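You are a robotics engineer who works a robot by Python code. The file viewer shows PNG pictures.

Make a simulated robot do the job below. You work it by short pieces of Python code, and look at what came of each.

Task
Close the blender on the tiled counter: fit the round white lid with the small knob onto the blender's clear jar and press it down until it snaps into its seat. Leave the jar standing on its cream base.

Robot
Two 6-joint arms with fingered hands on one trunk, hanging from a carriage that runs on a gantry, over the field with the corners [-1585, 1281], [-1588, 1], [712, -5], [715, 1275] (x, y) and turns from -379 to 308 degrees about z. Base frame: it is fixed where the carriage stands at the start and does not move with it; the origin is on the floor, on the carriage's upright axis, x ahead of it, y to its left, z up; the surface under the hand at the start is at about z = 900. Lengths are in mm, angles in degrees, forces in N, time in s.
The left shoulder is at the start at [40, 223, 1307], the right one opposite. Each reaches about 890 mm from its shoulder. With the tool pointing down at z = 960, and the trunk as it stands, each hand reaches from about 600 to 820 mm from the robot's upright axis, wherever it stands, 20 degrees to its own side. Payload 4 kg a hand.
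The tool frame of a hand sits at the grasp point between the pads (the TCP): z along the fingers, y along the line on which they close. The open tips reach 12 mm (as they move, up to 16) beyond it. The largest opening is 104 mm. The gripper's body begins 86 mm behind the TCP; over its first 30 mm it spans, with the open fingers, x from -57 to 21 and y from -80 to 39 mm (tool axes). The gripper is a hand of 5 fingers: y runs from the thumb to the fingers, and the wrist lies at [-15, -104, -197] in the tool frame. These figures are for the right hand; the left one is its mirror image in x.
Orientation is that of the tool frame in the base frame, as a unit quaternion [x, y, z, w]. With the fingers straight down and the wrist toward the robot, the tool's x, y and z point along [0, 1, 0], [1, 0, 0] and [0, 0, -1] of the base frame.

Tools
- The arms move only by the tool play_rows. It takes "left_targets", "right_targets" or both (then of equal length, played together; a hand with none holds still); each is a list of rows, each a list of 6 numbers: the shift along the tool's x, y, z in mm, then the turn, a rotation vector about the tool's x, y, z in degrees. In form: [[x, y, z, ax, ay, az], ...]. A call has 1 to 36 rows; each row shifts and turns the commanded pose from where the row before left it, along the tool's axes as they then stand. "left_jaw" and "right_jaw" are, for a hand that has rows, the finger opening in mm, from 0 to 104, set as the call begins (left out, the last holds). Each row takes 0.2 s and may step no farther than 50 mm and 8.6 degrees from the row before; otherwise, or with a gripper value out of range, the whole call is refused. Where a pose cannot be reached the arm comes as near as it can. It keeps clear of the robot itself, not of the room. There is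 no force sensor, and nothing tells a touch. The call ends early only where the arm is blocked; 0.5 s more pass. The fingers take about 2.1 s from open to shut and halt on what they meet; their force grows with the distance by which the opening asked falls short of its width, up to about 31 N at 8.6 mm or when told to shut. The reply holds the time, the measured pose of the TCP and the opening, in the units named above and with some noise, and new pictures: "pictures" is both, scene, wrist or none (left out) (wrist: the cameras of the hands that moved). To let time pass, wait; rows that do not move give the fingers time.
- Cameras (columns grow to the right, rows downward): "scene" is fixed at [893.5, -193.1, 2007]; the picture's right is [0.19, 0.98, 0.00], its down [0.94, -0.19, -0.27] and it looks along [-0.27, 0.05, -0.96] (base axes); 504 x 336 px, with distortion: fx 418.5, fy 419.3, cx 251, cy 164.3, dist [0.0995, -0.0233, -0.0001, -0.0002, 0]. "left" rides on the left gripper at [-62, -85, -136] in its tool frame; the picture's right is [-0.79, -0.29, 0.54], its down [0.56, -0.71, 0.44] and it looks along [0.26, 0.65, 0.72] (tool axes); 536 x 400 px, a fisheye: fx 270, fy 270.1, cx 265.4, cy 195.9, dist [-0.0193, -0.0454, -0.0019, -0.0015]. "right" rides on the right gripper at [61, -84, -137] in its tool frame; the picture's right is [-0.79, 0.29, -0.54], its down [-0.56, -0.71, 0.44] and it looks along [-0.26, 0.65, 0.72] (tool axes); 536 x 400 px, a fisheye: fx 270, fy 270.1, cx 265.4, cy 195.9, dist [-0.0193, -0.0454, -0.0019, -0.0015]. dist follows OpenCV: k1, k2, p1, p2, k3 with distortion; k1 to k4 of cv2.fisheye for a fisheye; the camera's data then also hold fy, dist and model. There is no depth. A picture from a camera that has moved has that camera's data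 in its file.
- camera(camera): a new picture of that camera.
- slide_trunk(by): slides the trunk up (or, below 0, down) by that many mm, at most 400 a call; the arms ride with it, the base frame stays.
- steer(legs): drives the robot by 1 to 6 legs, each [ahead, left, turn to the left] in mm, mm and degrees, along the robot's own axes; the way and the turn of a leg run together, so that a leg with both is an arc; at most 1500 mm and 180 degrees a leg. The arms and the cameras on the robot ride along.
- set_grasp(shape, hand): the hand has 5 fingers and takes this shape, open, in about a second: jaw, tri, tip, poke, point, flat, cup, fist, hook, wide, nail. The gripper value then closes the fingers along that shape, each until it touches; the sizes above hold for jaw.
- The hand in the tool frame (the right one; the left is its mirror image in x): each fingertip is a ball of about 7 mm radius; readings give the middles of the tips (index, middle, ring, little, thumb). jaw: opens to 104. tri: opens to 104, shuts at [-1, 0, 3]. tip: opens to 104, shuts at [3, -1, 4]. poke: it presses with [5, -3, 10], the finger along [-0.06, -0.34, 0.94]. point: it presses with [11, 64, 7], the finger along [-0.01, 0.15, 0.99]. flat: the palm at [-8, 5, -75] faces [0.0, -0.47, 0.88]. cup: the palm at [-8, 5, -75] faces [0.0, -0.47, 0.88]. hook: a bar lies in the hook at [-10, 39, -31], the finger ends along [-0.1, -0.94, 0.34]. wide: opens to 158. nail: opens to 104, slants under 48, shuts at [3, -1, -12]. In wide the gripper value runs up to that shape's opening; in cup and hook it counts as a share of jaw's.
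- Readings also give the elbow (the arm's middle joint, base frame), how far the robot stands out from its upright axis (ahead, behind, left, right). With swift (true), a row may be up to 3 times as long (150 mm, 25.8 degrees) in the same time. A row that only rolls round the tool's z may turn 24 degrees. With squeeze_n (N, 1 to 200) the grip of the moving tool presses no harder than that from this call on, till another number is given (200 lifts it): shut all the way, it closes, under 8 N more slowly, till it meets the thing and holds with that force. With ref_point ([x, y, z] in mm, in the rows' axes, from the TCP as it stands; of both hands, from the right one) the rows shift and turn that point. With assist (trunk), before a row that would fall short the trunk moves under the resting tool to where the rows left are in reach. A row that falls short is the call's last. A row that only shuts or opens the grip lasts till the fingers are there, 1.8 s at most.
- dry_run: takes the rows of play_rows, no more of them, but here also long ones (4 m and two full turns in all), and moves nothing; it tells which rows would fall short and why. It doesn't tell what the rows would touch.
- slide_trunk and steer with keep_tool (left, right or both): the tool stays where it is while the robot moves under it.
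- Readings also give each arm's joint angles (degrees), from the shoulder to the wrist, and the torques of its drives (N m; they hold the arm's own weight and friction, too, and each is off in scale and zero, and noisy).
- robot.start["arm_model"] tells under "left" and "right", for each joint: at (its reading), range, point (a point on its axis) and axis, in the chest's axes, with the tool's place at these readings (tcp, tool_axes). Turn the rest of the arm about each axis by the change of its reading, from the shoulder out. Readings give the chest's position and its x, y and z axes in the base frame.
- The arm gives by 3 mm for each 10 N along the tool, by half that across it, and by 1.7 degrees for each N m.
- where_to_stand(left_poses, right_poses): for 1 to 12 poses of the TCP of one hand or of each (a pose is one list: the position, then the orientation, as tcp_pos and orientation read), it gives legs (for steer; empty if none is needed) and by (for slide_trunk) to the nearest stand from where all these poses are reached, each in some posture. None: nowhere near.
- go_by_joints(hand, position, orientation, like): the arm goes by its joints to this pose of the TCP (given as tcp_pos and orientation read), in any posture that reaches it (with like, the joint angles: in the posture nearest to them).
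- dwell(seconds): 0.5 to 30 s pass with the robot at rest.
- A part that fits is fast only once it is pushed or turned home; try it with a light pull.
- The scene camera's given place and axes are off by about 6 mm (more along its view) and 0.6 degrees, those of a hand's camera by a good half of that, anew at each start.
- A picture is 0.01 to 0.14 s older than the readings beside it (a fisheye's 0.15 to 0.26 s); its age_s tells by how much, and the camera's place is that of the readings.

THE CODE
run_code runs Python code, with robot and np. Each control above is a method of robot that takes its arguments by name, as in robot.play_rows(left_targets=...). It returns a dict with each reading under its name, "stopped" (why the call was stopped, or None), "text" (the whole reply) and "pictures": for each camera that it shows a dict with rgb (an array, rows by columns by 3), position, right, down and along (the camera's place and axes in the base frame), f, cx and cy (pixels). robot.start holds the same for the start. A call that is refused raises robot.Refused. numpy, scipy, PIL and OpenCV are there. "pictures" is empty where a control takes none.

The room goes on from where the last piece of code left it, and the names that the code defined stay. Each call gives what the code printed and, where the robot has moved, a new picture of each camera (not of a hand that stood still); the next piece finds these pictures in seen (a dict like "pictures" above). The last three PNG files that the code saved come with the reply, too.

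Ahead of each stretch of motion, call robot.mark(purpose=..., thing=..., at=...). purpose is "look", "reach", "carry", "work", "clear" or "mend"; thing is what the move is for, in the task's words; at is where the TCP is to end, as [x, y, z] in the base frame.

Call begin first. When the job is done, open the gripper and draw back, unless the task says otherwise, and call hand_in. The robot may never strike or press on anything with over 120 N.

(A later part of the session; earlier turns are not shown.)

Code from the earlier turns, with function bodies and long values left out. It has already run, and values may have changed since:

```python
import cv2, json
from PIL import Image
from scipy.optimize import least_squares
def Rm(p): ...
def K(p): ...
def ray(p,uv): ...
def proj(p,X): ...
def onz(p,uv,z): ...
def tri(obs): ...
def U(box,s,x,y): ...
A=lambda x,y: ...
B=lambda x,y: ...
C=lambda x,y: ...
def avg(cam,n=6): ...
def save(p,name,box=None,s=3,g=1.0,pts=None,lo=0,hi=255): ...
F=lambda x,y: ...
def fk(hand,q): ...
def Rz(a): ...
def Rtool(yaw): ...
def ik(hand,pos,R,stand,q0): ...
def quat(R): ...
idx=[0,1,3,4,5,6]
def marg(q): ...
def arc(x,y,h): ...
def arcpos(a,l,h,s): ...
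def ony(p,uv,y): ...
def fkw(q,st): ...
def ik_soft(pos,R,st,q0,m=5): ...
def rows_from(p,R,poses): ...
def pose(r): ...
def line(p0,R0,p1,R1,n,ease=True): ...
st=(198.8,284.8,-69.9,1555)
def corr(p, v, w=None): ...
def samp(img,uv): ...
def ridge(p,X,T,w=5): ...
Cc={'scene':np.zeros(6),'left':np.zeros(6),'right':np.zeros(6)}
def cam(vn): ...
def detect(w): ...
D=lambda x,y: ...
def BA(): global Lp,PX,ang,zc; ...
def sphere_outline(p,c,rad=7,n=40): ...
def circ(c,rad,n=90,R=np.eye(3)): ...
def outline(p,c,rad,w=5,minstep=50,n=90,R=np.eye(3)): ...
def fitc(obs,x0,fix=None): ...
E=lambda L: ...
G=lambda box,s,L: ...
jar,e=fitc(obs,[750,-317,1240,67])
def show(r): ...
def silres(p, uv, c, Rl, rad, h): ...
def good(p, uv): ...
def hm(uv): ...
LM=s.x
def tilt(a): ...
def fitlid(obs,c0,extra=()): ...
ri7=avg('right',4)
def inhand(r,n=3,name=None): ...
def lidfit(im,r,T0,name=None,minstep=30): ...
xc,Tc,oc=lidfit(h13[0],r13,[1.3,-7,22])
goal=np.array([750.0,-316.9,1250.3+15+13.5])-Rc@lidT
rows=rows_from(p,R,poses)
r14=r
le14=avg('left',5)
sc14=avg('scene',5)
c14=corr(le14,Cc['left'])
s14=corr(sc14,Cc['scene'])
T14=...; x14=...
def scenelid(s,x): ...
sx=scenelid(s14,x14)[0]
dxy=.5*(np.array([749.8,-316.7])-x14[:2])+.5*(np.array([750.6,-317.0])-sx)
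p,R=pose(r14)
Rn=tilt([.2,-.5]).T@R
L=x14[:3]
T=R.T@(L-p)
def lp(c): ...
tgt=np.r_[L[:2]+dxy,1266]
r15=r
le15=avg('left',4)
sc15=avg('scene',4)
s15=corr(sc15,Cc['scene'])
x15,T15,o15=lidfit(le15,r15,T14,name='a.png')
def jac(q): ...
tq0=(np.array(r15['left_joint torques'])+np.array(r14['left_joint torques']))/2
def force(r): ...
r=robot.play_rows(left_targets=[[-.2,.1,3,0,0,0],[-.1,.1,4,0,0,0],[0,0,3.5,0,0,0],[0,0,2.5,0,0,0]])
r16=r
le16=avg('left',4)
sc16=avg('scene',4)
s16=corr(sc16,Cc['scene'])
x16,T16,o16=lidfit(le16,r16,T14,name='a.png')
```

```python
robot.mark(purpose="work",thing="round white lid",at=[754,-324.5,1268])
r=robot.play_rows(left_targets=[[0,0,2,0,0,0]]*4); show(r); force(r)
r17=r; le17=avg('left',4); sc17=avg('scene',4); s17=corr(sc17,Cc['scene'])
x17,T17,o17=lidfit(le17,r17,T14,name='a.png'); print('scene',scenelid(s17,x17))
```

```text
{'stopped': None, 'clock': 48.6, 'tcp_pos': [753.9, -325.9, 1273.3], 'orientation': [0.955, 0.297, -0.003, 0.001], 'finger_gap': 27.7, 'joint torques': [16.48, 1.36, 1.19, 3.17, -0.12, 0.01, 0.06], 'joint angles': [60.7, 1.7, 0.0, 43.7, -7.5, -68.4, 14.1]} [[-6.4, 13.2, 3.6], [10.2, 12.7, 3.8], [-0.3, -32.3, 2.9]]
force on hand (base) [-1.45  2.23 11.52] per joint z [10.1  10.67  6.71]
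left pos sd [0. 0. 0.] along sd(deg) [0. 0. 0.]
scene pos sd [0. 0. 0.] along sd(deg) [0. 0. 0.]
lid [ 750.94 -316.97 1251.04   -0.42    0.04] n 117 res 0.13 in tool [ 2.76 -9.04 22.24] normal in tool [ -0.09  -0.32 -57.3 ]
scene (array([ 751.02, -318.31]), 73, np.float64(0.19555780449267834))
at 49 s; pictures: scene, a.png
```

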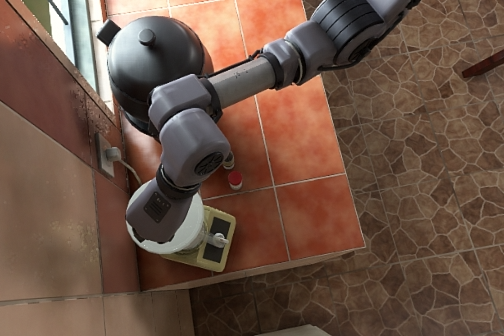

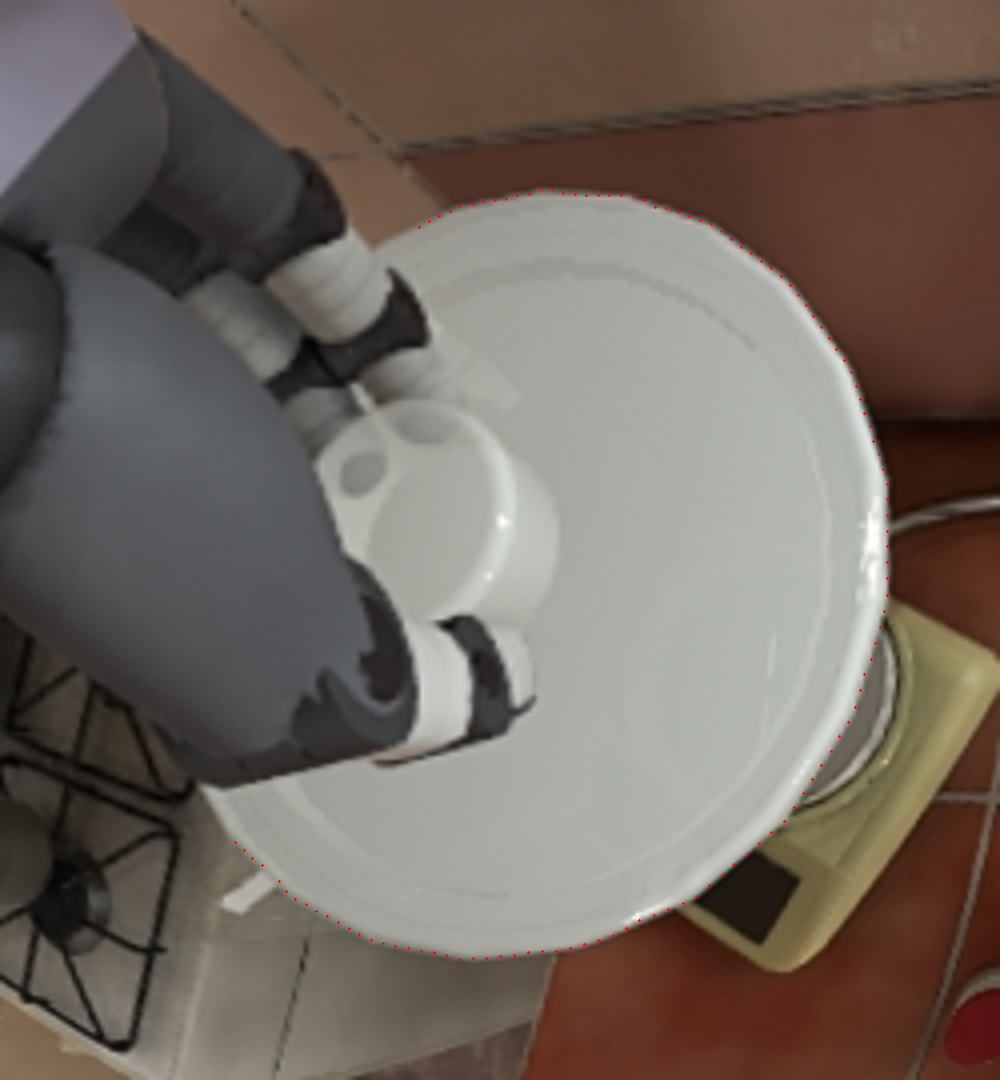

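```python
robot.mark(purpose="work",thing="round white lid",at=[754,-324.5,1268])
r=robot.play_rows(left_targets=[[0,-1.0,2.25,0,0,0]]+[[0,-.6,2.25,0,0,0]]*3); show(r); force(r)
r18=r; le18=avg('left',4); sc18=avg('scene',4); s18=corr(sc18,Cc['scene'])
x18,T18,o18=lidfit(le18,r18,T14,name='a.png'); print('scene',scenelid(s18,x18))
```

```text
{'stopped': None, 'clock': 49.5, 'tcp_pos': [753.9, -325.9, 1273.1], 'orientation': [0.954, 0.299, -0.003, 0.002], 'finger_gap': 27.8, 'joint torques': [8.34, 1.16, 1.39, -1.47, 0.39, -0.89, -0.07], 'joint angles': [60.3, 1.7, 0.0, 44.3, -7.4, -68.5, 14.1]} [[-6.4, 13.2, 3.6], [10.2, 12.7, 3.0], [-0.3, -32.3, 2.9]]
force on hand (base) [-3.19  3.39 23.32] per joint z [21.39 21.98 15.29]
left pos sd [0. 0. 0.] along sd(deg) [0. 0. 0.]
scene pos sd [0. 0. 0.] along sd(deg) [0. 0. 0.]
lid [ 751.46 -317.58 1251.82   -0.69   -0.11] n 116 res 0.11 in tool [ 2.89 -8.27 21.24] normal in tool [ -0.09  -0.51 -57.3 ]
scene (array([ 751.08, -317.95]), 85, np.float64(0.15765625878639553))
at 50 s; pictures: scene, a.png
```

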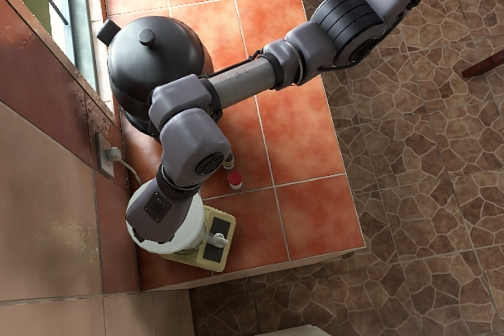

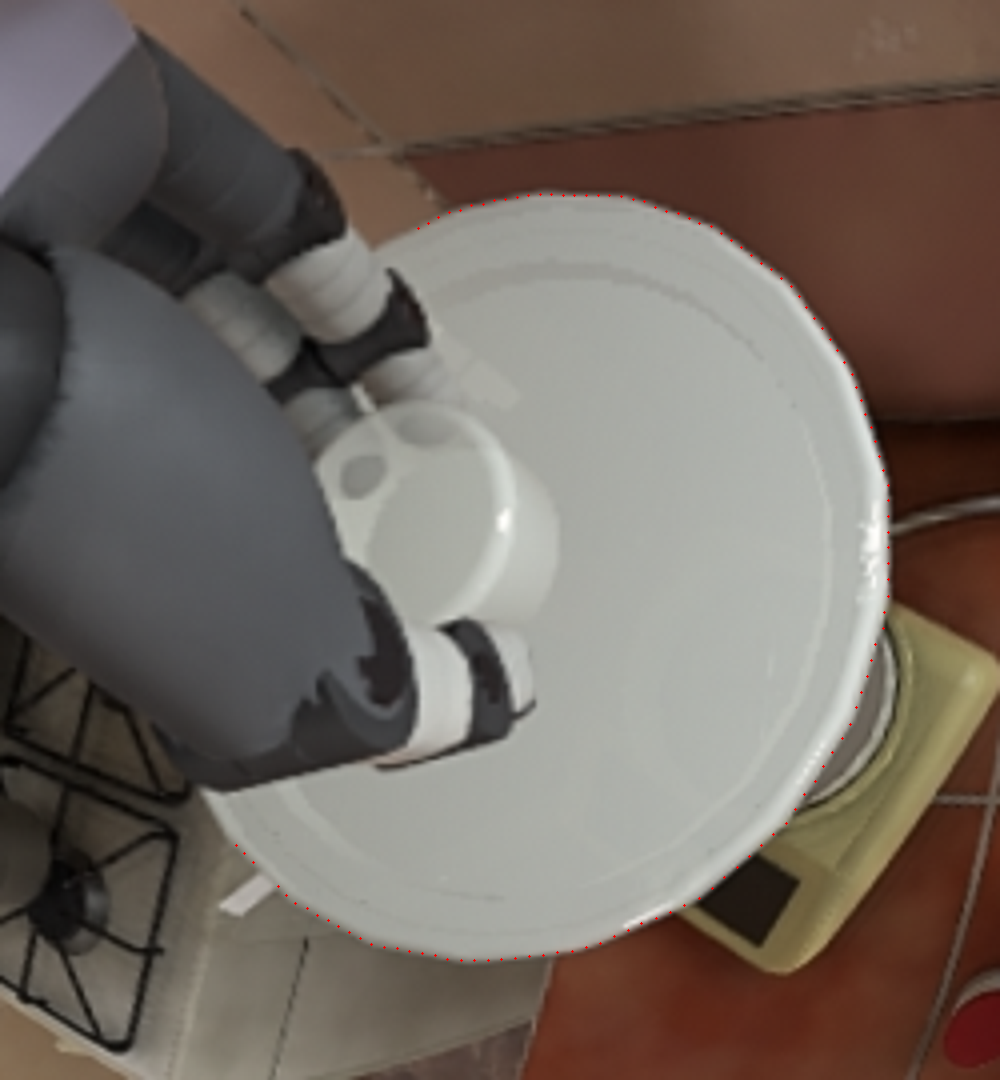

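```python
robot.mark(purpose="work",thing="round white lid",at=[754,-324.5,1270])
r=robot.play_rows(left_targets=[[0.1,-1.0,2.6,0,0,0]]*5); show(r); force(r)
r19=r; le19=avg('left',4); sc19=avg('scene',4); s19=corr(sc19,Cc['scene'])
x19,T19,o19=lidfit(le19,r19,T14,name='a.png'); print('scene',scenelid(s19,x19))
```

```text
{'stopped': None, 'clock': 50.7, 'tcp_pos': [753.8, -325.9, 1272.9], 'orientation': [0.954, 0.299, -0.004, 0.004], 'finger_gap': 28.2, 'joint torques': [-4.57, 0.18, 1.17, -7.79, 1.43, -2.52, -0.35], 'joint angles': [59.5, 1.7, 0.0, 45.5, -7.2, -68.7, 14.2]} [[-7.1, 12.9, 2.6], [10.2, 12.7, 3.0], [0.3, -32.9, 2.2]]
force on hand (base) [-3.75  3.97 40.27] per joint z [39.36 37.36 30.65]
left pos sd [0. 0. 0.] along sd(deg) [0. 0. 0.]
scene pos sd [0. 0. 0.] along sd(deg) [0. 0. 0.]
lid [ 751.33 -316.53 1251.42   -0.58   -0.18] n 116 res 0.11 in tool [ 3.53 -9.22 21.4 ] normal in tool [ -0.39  -0.28 -57.3 ]
scene (array([ 750.8 , -317.93]), 79, np.float64(0.17600043367499008))
at 51 s; pictures: scene, a.png
```

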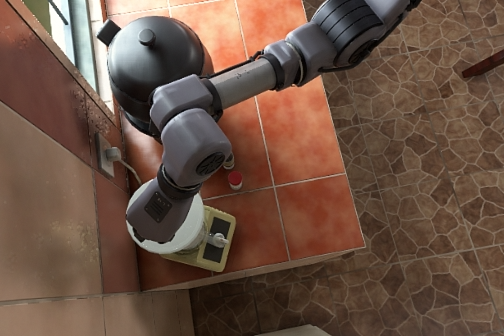

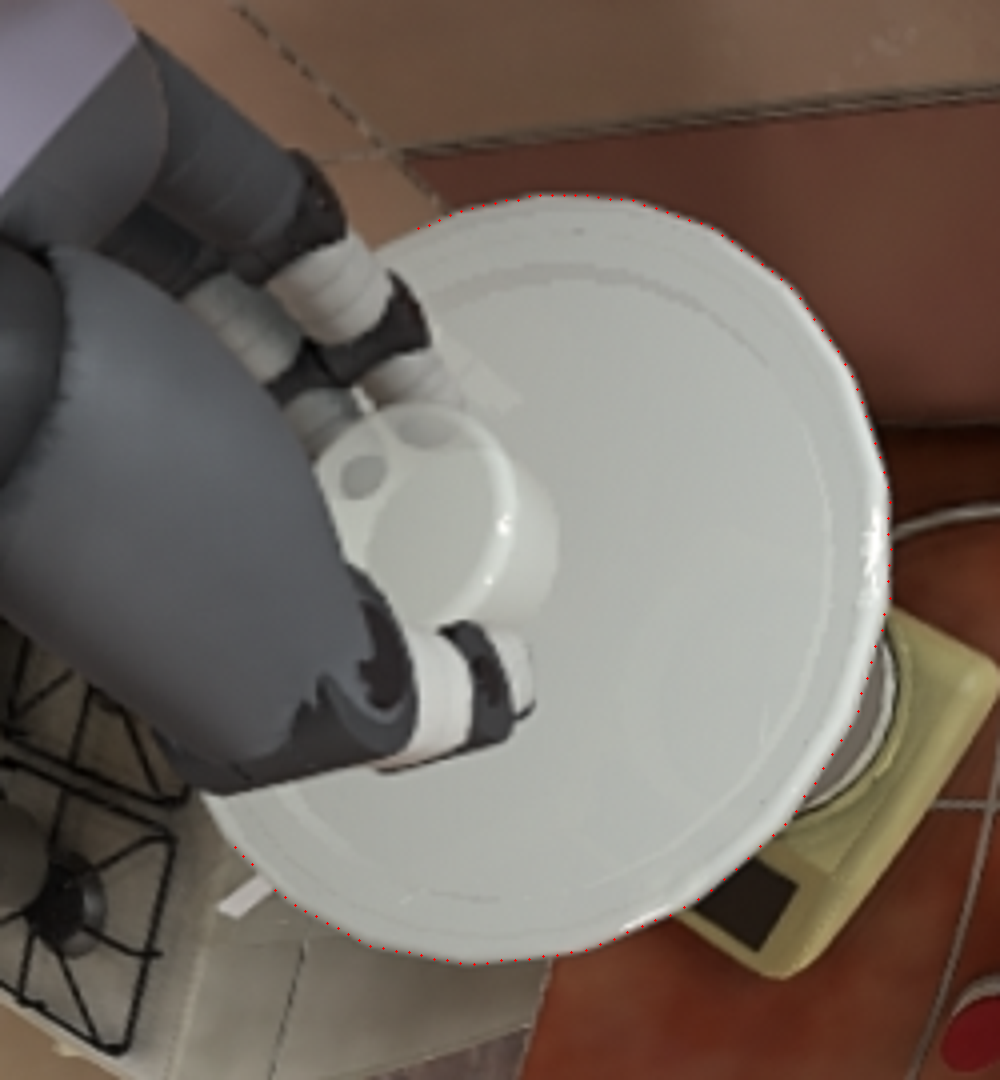

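```python
robot.mark(purpose="work",thing="round white lid",at=[754,-324.5,1275])
r=robot.play_rows(left_targets=[[-.2,2.0,-5.2,0,0,0],[-.3,3.0,-7.8,0,0,0],[0,2.4,-8,0,0,0],[0,0.2,-6,0,0,0],[0,0,-3.5,0,0,0],[0,0,-2,0,0,0]]); show(r); force(r)
r20=r; le20=avg('left',4); sc20=avg('scene',4); s20=corr(sc20,Cc['scene'])
x20,T20,o20=lidfit(le20,r20,T14,name='a.png'); print('scene',scenelid(s20,x20))
```

```text
{'stopped': None, 'clock': 52.2, 'tcp_pos': [753.0, -323.7, 1275.8], 'orientation': [0.954, 0.299, -0.002, 0.0], 'finger_gap': 26.5, 'joint torques': [26.75, 1.64, 1.24, 8.3, -0.96, 0.79, 0.15], 'joint angles': [60.7, 1.7, 0.0, 44.3, -7.4, -69.1, 13.9]} [[-6.5, 14.5, 4.0], [10.8, 14.4, 4.7], [0.1, -30.6, 3.5]]
force on hand (base) [ 0.89 -1.   -3.25] per joint z [-4.12 -1.86 -0.77]
left pos sd [0. 0. 0.] along sd(deg) [0. 0. 0.]
scene pos sd [0. 0. 0.] along sd(deg) [0. 0. 0.]
lid [ 750.27 -315.53 1254.24   -0.43   -0.02] n 116 res 0.11 in tool [ 2.51 -8.24 21.56] normal in tool [  0.01  -0.43 -57.3 ]
scene (array([ 750.86, -317.65]), 76, np.float64(0.17281019404597298))
at 52 s; pictures: scene, a.png
```

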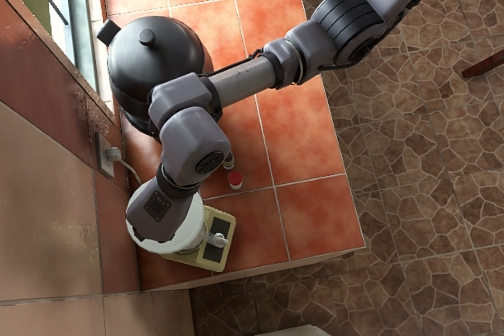

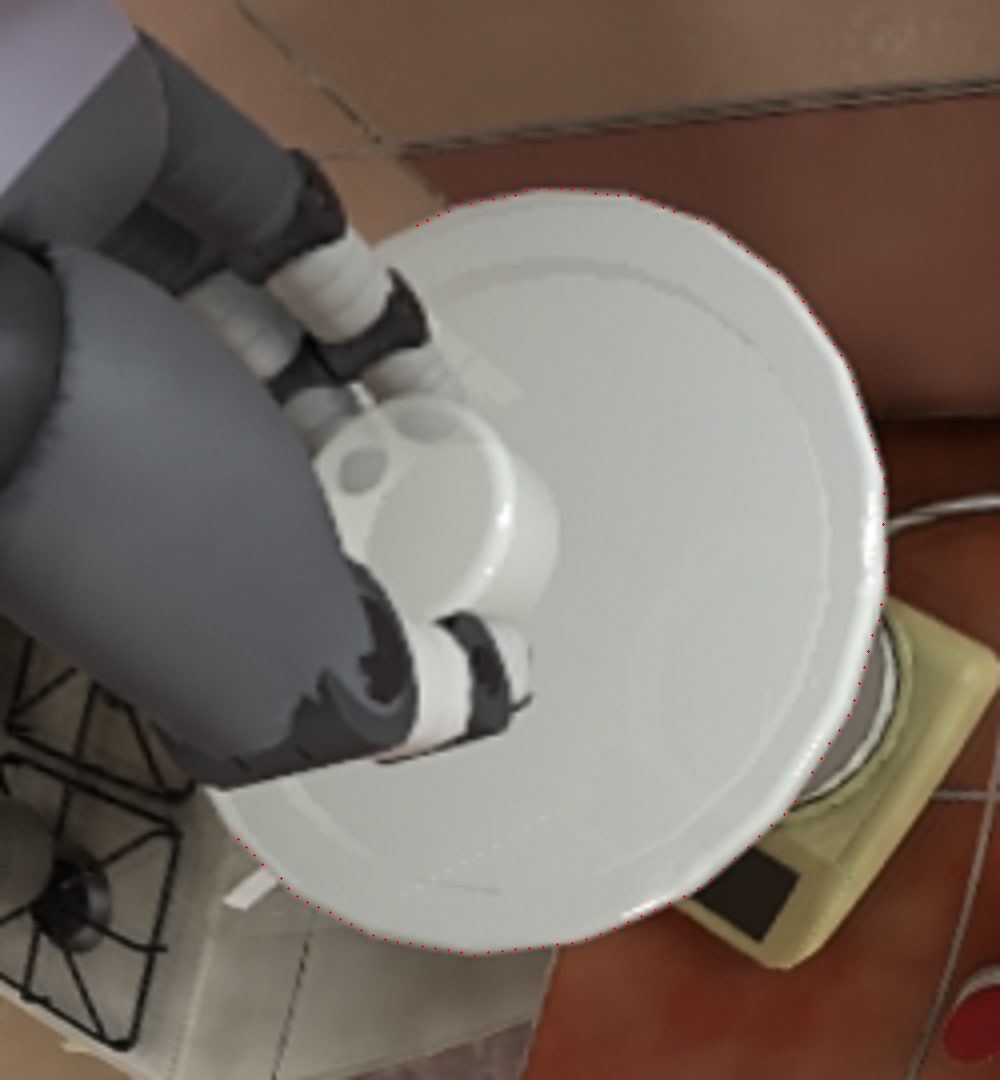

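```python
ri20=avg('right',10); le20=avg('left',10)
def strip(ims,box,s,name,lo=0,hi=255,g=1):
    out=[]
    for p in ims:
        a=np.clip((np.asarray(p['rgb'],float)-lo)/(hi-lo),0,1)**g*255
        im=Image.fromarray(a.astype(np.uint8)).crop(box); out.append(np.array(im.resize((im.width*s,im.height*s),Image.BICUBIC)))
    Image.fromarray(np.hstack(out)).save(name)
strip([le16,le19,le20],(360,270,425,375),8,'a.png',20,200)
strip([ri7,ri20],(60,25,130,125),11,'b.png',15,170)
strip([le16,le19,le20],(205,320,275,390),8,'c.png',60,210)
```

```text
right pos sd [0. 0. 0.] along sd(deg) [0. 0. 0.]
left pos sd [0. 0. 0.] along sd(deg) [0. 0. 0.]
at 52 s; pictures: a.png, b.png, c.png
```

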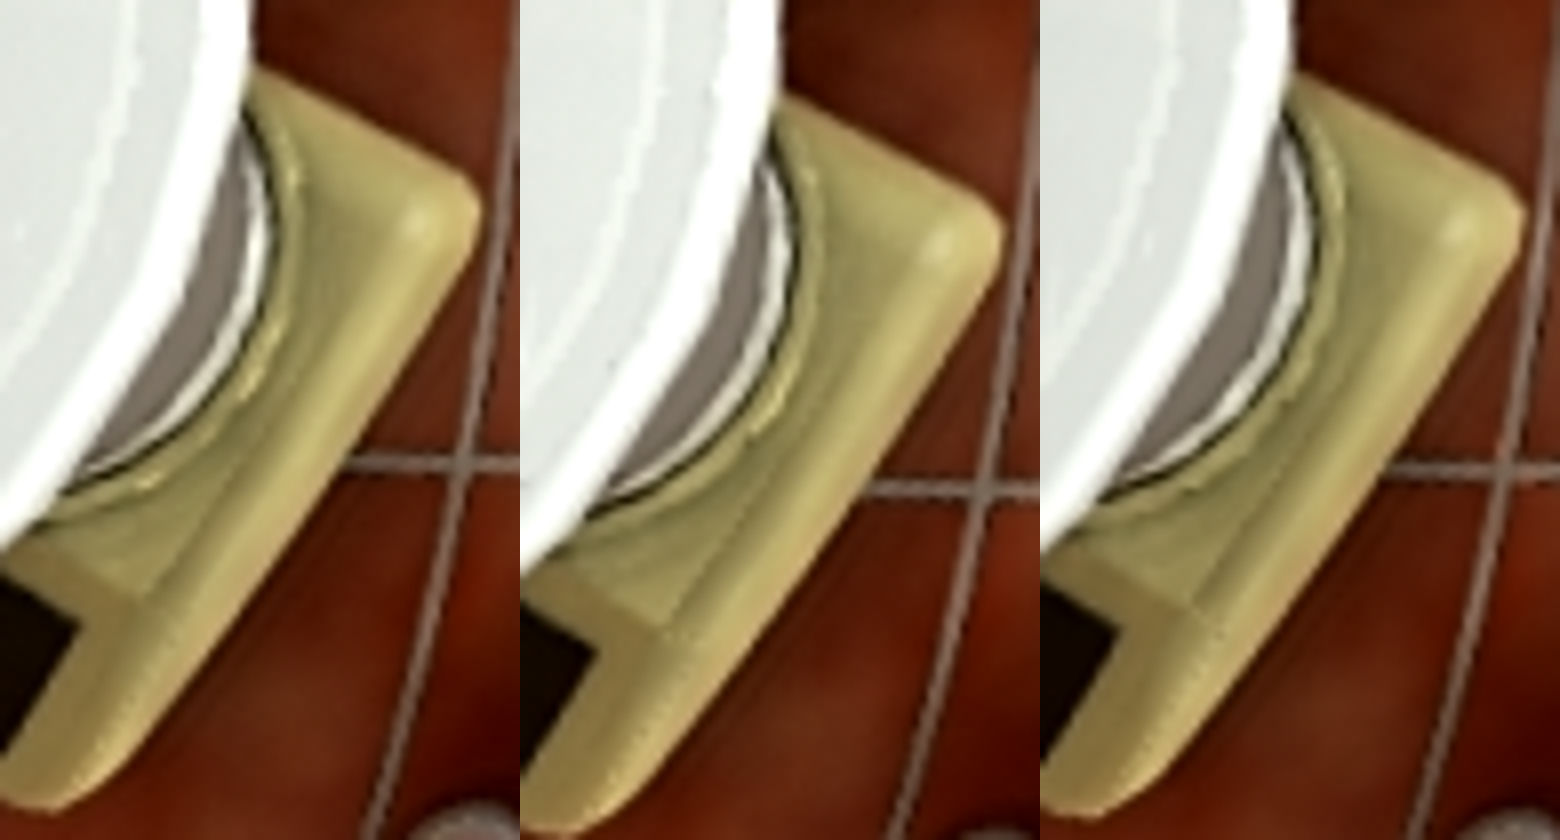

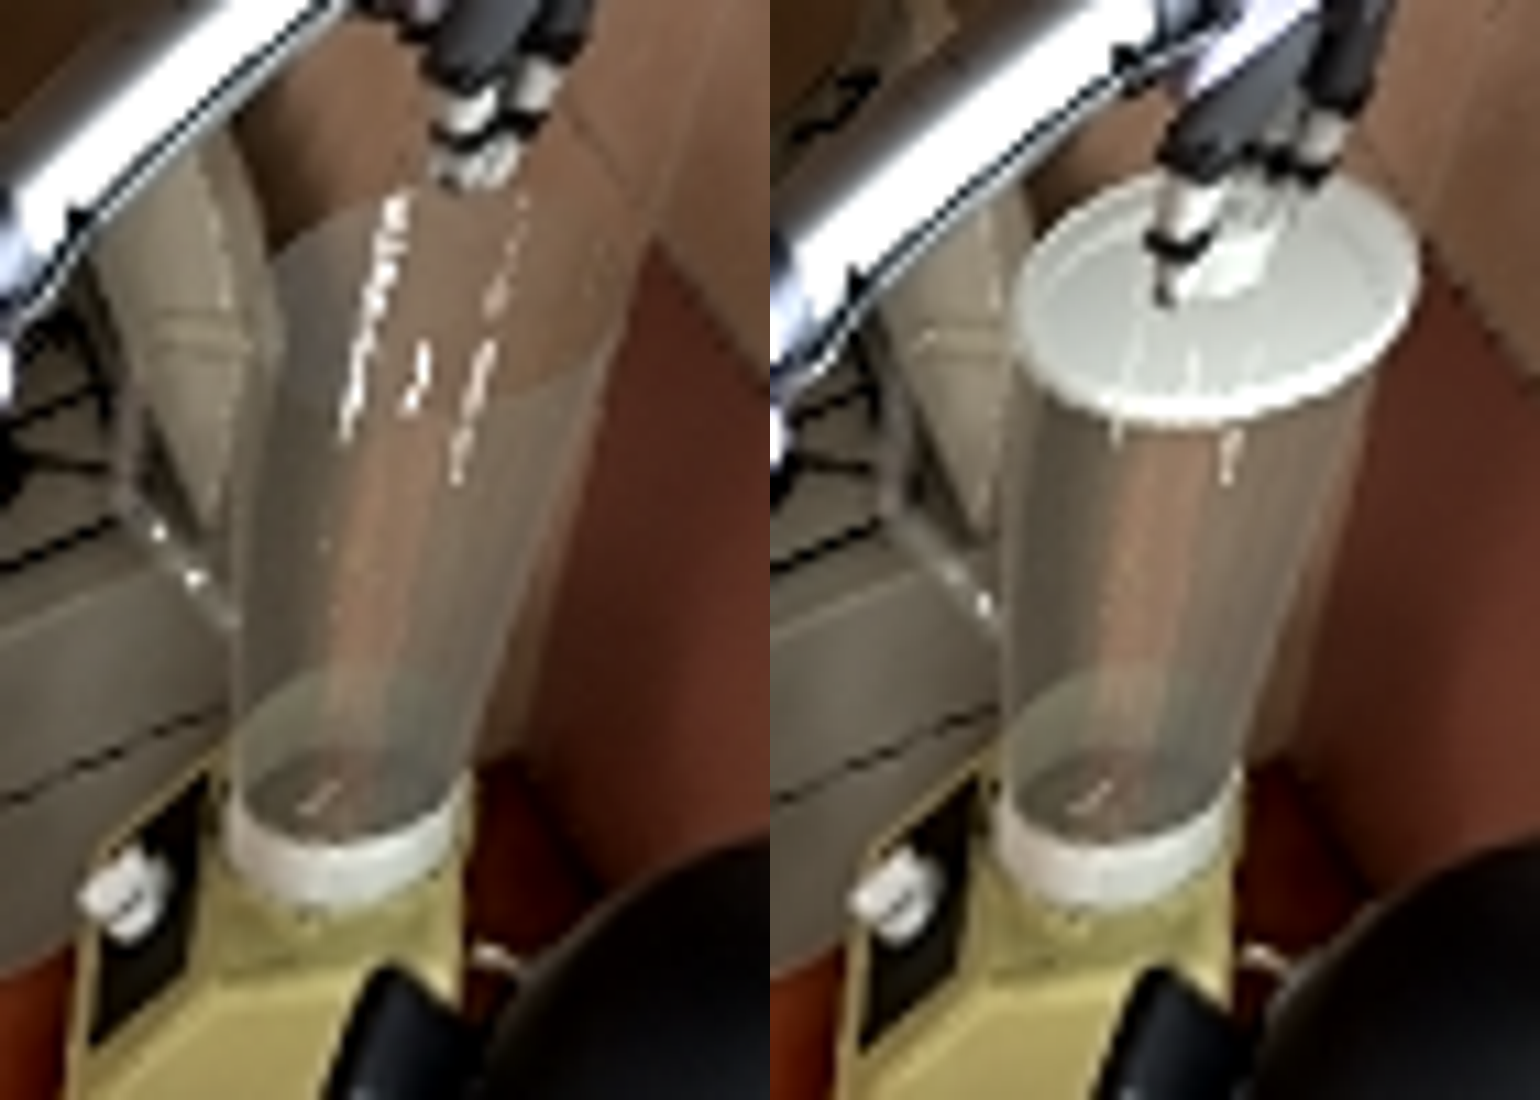

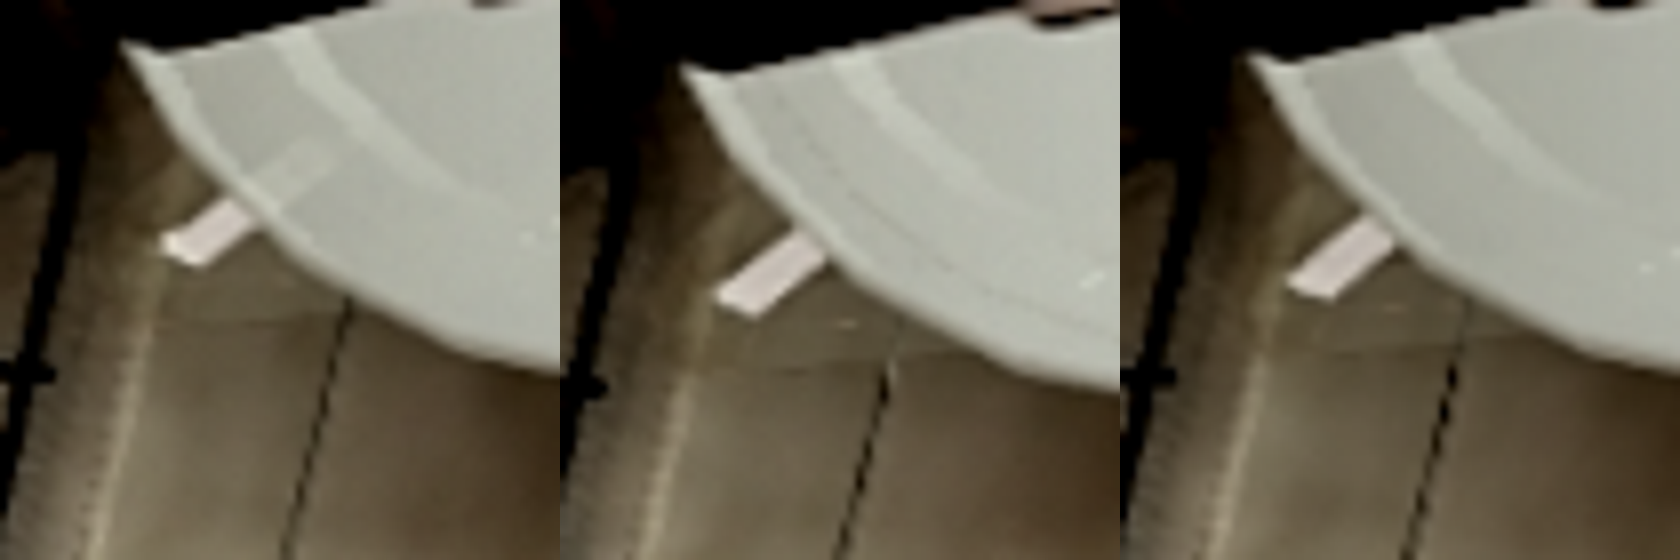

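```python
ref=le16; cref=corr(le16,Cc['left'])
def gray(p): 
    a=np.asarray(p['rgb'],np.float32).mean(2); a=np.log(a+10); a=a-cv2.GaussianBlur(a,(0,0),6); return np.clip(128+a*250,0,255).astype(np.uint8)
mask=np.zeros((400,536),np.uint8); mask[20:170,235:500]=1; mask[150:375,400:495]=1; mask[340:398,120:215]=1; mask[20:115,130:300]=1
uu,vv=np.meshgrid(np.arange(536),np.arange(400)); mask[np.hypot(uu-298,vv-272)<112]=0; mask[np.hypot(uu-265,vv-196)>255]=0
pts=cv2.goodFeaturesToTrack(gray(ref),150,.02,7,mask=mask).reshape(-1,2)
dd=ray(cref,pts); o_=cref['position']; tw=np.where(dd[:,1]<0,(-467-o_[1])/dd[:,1],1e9); tz=np.where(dd[:,2]<0,(894.5-o_[2])/dd[:,2],1e9)
X3=o_+dd*np.minimum(tw,tz)[:,None]; print(len(pts),(tw<tz).sum())
def regcam(im):
    q,stt,er=cv2.calcOpticalFlowPyrLK(gray(ref),gray(im),pts.astype(np.float32).reshape(-1,1,2),None,winSize=(15,15),maxLevel=2)
    q=q.reshape(-1,2); ok=stt.ravel()==1
    s=least_squares(lambda v:(proj(corr(cref,v),X3[ok])-q[ok]).ravel(),np.zeros(6),loss='cauchy',f_scale=.15)
    c=corr(cref,s.x); c['rgb']=im['rgb']; return c,np.median(abs(s.fun))
def reglid(im,c0=(751,-317,1252)):
    c,e=regcam(im); c0=np.array(c0,float)
    for it in range(2):
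        o=hm(outline(c,c0,69,w=5,n=180,minstep=30)); x,sd,e2=fitlid([(c,o)],c0); c0=x[:3]
    return 'cam',c['position']-cref['position'],round(float(e),2),'lid',x
print(15,reglid(le15,(751,-317,1266)))
for n,im in ((16,le16),(17,le17),(18,le18),(19,le19),(20,le20)): print(n,reglid(im))
```

```text
100 38
15 ('cam', array([1.03, 1.56, 1.61]), 0.9, 'lid', array([ 751.72, -316.55, 1254.84,   -0.24,    0.38]))
16 ('cam', array([ 0.04,  0.03, -0.05]), 0.0, 'lid', array([ 751.45, -317.73, 1253.57,   -0.12,    0.58]))
17 ('cam', array([ 0.19, -0.53, -2.16]), 0.08, 'lid', array([ 751.6 , -318.12, 1252.1 ,   -0.47,   -0.16]))
18 ('cam', array([ 0.57, -0.88, -2.42]), 0.09, 'lid', array([ 751.55, -318.19, 1252.06,   -0.49,    0.06]))
19 ('cam', array([ 0.64, -0.24, -2.71]), 0.1, 'lid', array([ 751.45, -318.21, 1252.08,   -0.5 ,   -0.09]))
20 ('cam', array([-0.44,  0.37, -0.6 ]), 0.08, 'lid', array([ 751.37, -317.95, 1253.17,   -0.53,   -0.11]))
at 52 s; pictures: none, as the robot has not moved
```

```python
robot.mark(purpose="work",thing="round white lid",at=[753.5,-324,1277])
r=robot.play_rows(left_targets=[[0,0,-2,0,0,0],[0,0,-1.5,0,0,0]]); show(r); force(r)
r21=r; le21=avg('left',6); ri21=avg('right',6); print(reglid(le21))
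strip([le19,le20,le21],(360,270,425,375),8,'a.png',20,200)
strip([ri20,ri21],(60,25,130,125),11,'b.png',15,170)
strip([le19,le20,le21],(205,320,275,390),8,'c.png',60,210)
```

```text
{'stopped': None, 'clock': 53.1, 'tcp_pos': [754.4, -324.5, 1281.2], 'orientation': [0.954, 0.299, -0.002, -0.001], 'finger_gap': 27.5, 'joint torques': [23.44, 1.33, 1.26, 6.71, -0.88, 0.67, 0.16], 'joint angles': [61.2, 1.7, 0.0, 44.5, -7.4, -69.7, 13.8]} [[-7.2, 15.2, 3.9], [10.8, 14.4, 4.7], [0.1, -30.6, 3.5]]
force on hand (base) [-0.56  0.45  1.48] per joint z [0.47 2.03 0.38]
left pos sd [0. 0. 0.] along sd(deg) [0. 0. 0.]
right pos sd [0. 0. 0.] along sd(deg) [0. 0. 0.]
('cam', array([-0.27, -0.15,  6.3 ]), 0.13, 'lid', array([ 751.17, -318.3 , 1260.16,   -0.67,    0.18]))
at 53 s; pictures: scene, left, a.png, b.png, c.png
```

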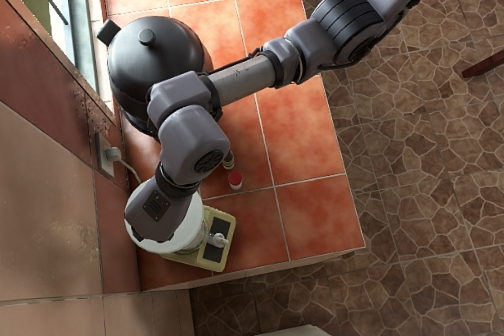

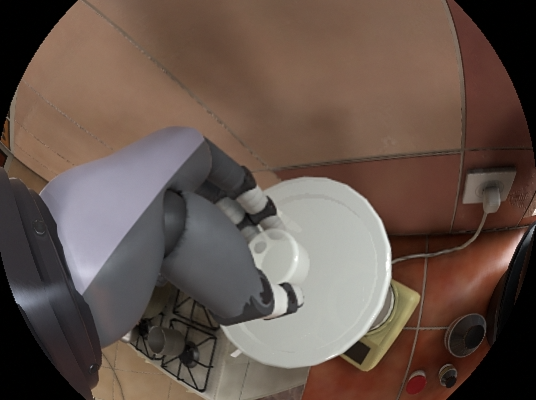

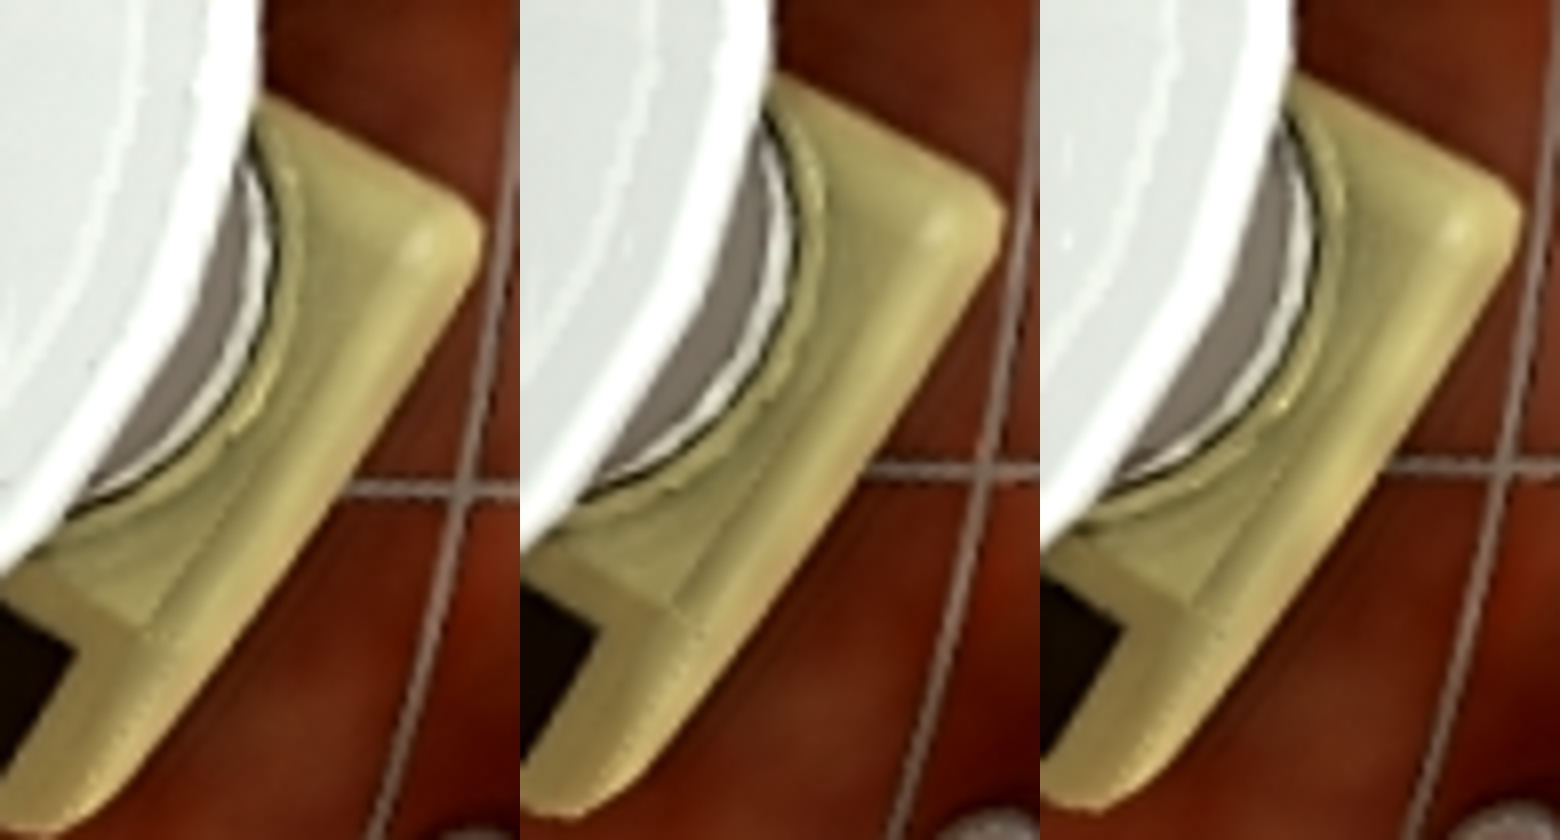

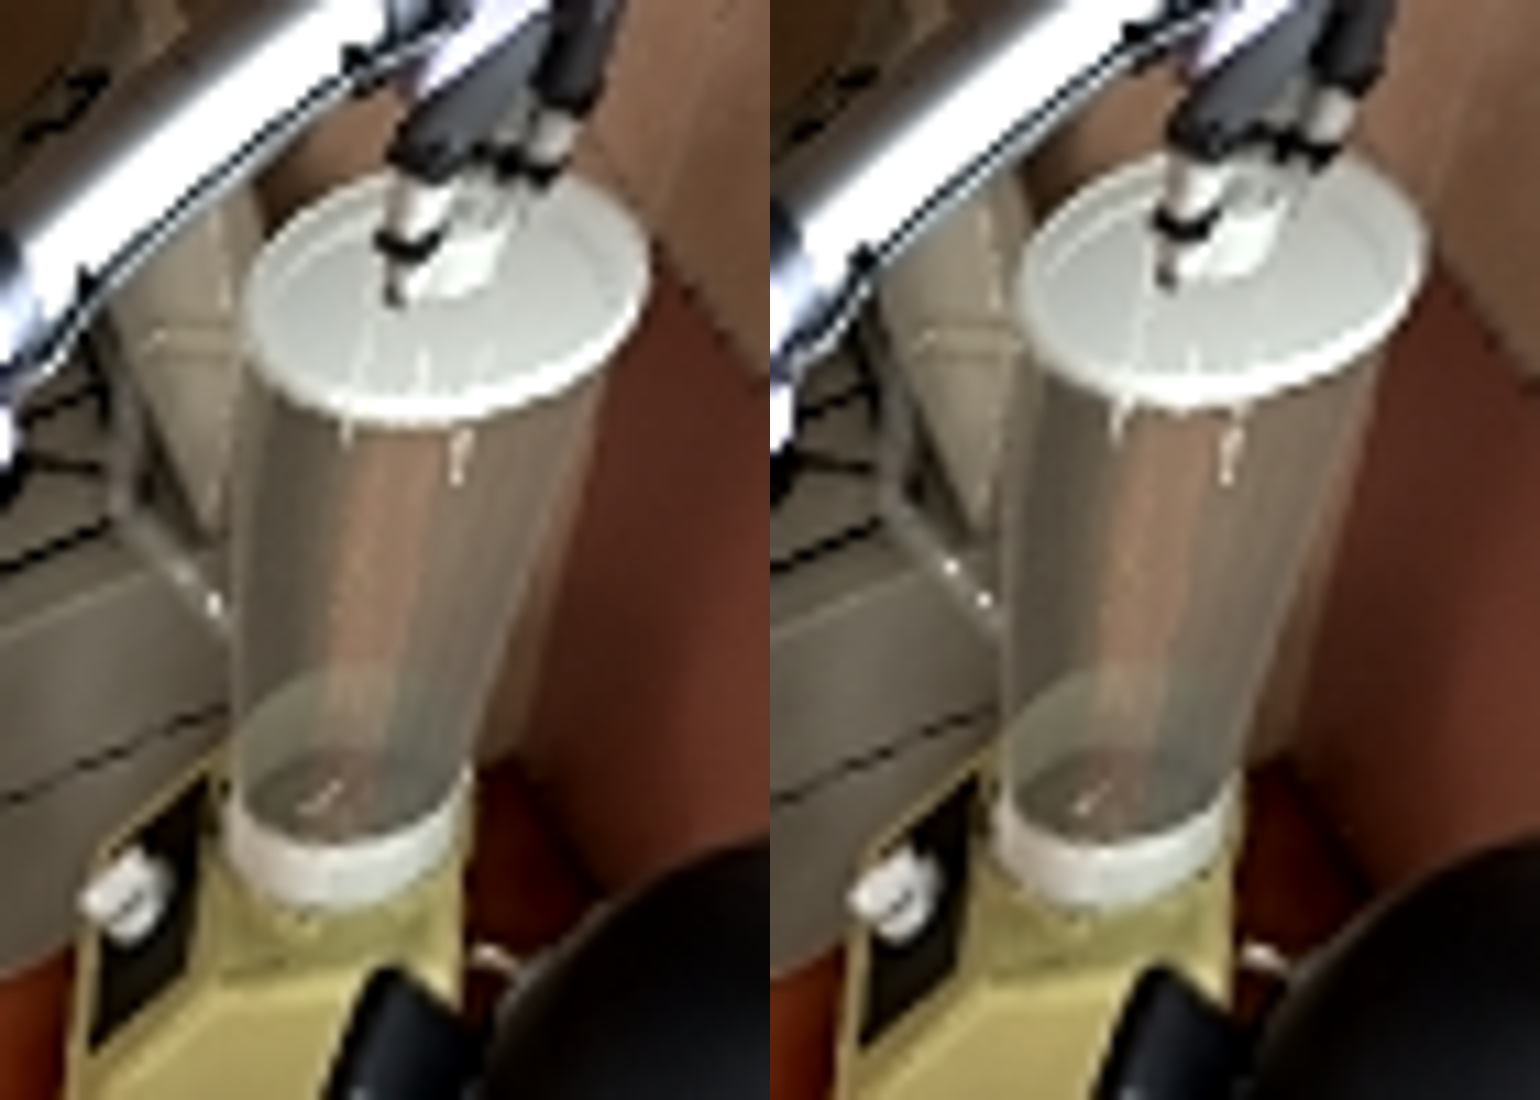

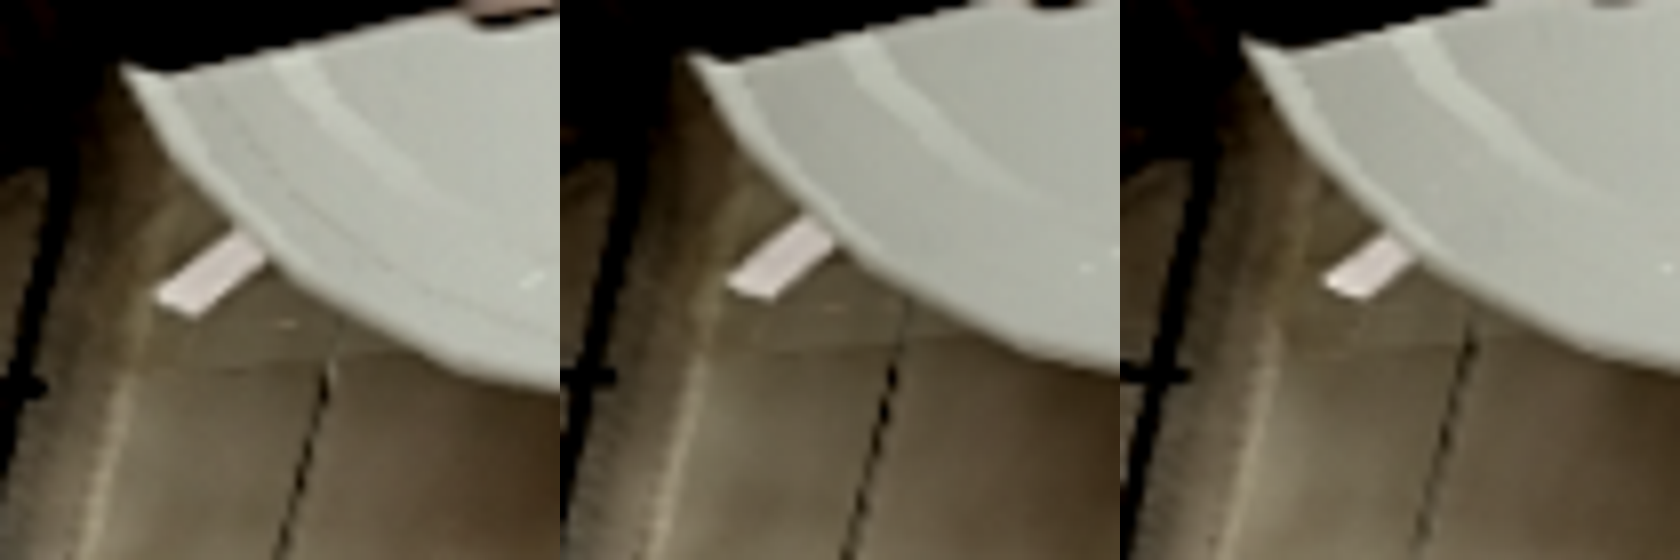

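```python
robot.mark(purpose="mend",thing="round white lid",at=[754,-325,1273])
rows=[[0,0,3,0,0,0],[.1,0,3,0,0,0],[.1,0,2.5,0,0,0]]+[[0.05,-1.05,3.5,0,0,0]]*8+[[0]*6]
r=robot.play_rows(left_targets=rows); show(r); force(r)
r22=r; le22=avg('left',6); print(reglid(le22))
save(le22,'a.png',(170,130,420,400),4,1)
```

```text
{'stopped': None, 'clock': 55.5, 'tcp_pos': [754.2, -324.2, 1273.7], 'orientation': [0.954, 0.298, -0.007, 0.005], 'finger_gap': 27.8, 'joint torques': [-5.74, 1.02, 1.17, -8.31, 1.32, -2.6, -0.4], 'joint angles': [59.2, 1.8, 0.0, 46.2, -7.0, -69.1, 14.2]} [[-7.4, 13.5, 4.0], [9.5, 12.6, 2.9], [0.3, -31.6, 2.7]]
force on hand (base) [-4.99  4.08 41.99] per joint z [41.06 38.66 31.4 ]
left pos sd [0. 0. 0.] along sd(deg) [0. 0. 0.]
('cam', array([ 0.89,  2.07, -1.98]), 0.11, 'lid', array([ 751.57, -317.36, 1252.33,   -0.7 ,   -0.33]))
at 56 s; pictures: scene, left, a.png
```

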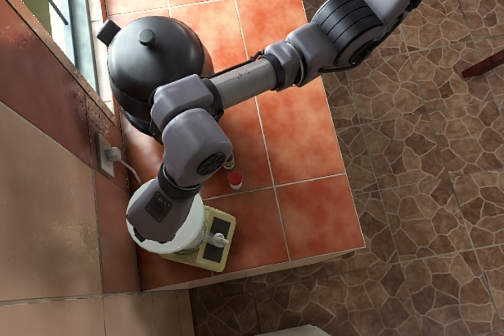

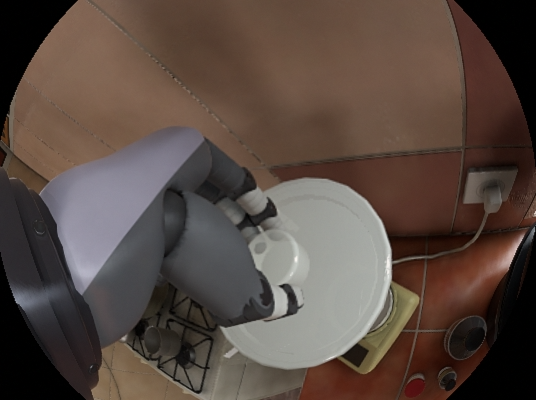

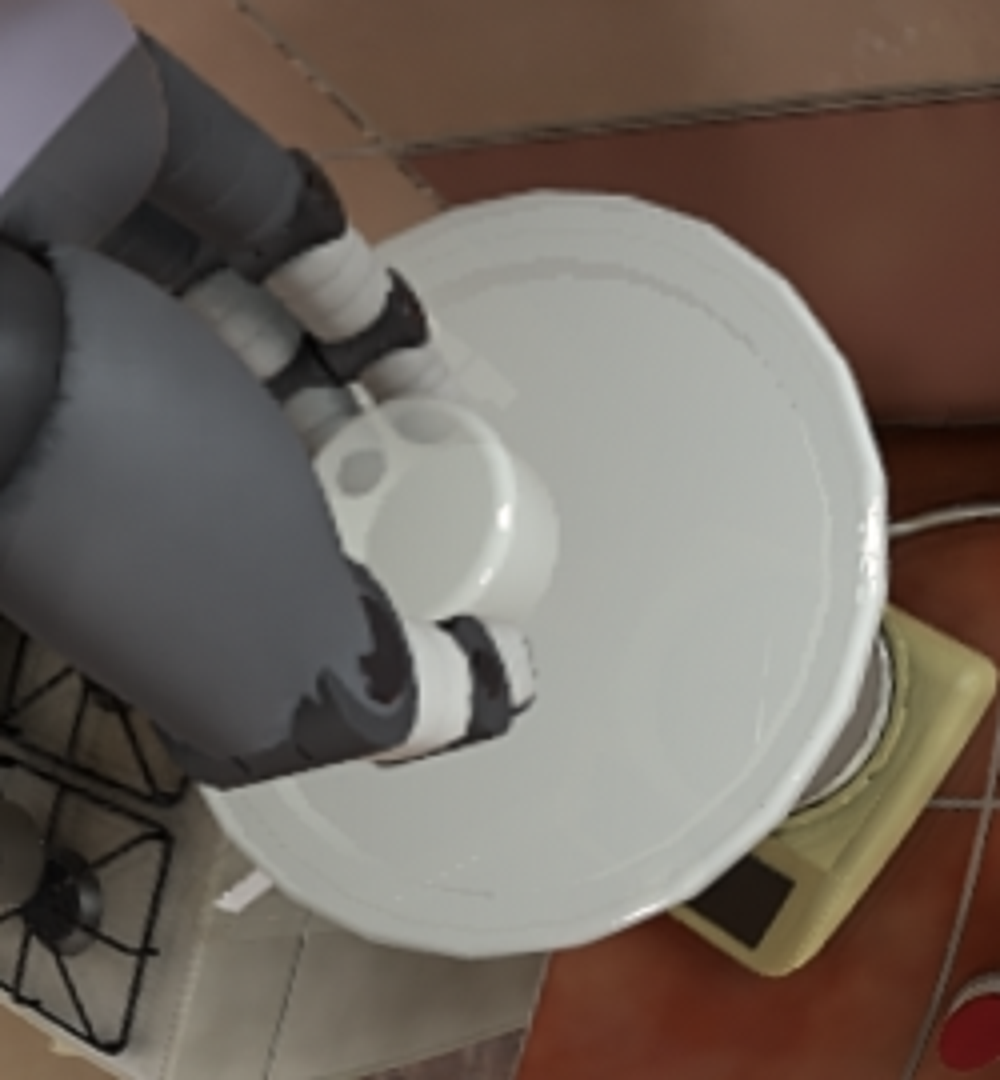

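```python
robot.mark(purpose="work",thing="round white lid",at=[754,-324.5,1274])
rows=[[-.1,1.5,-5,0,0,0],[-.1,2.4,-8,0,0,0],[-.1,2.4,-8,0,0,0],[-.1,1.6,-5.5,0,0,0],[0,.5,-3,0,0,0],[0,0,-1.5,0,0,0]]
r=robot.play_rows(left_targets=rows); show(r); force(r)
r23=r; le23=avg('left',6); print(reglid(le23))
strip([le19,le20,le22,le23],(205,320,275,390),6,'a.png',60,210)
```

```text
{'stopped': None, 'clock': 57.0, 'tcp_pos': [752.9, -323.2, 1275.8], 'orientation': [0.955, 0.297, -0.004, -0.001], 'finger_gap': 26.3, 'joint torques': [23.88, 1.01, 1.19, 6.78, -0.86, 0.51, 0.08], 'joint angles': [60.5, 1.7, 0.0, 44.6, -7.3, -69.1, 14.0]} [[-7.0, 14.9, 3.8], [10.1, 14.3, 4.1], [0.2, -31.2, 2.2]]
force on hand (base) [ 0.35 -0.62  0.63] per joint z [-0.14  1.86  1.92]
left pos sd [0. 0. 0.] along sd(deg) [0. 0. 0.]
('cam', array([ 0.06,  1.27, -0.69]), 0.08, 'lid', array([ 751.44, -317.45, 1253.06,   -0.58,    0.05]))
at 57 s; pictures: scene, a.png
```

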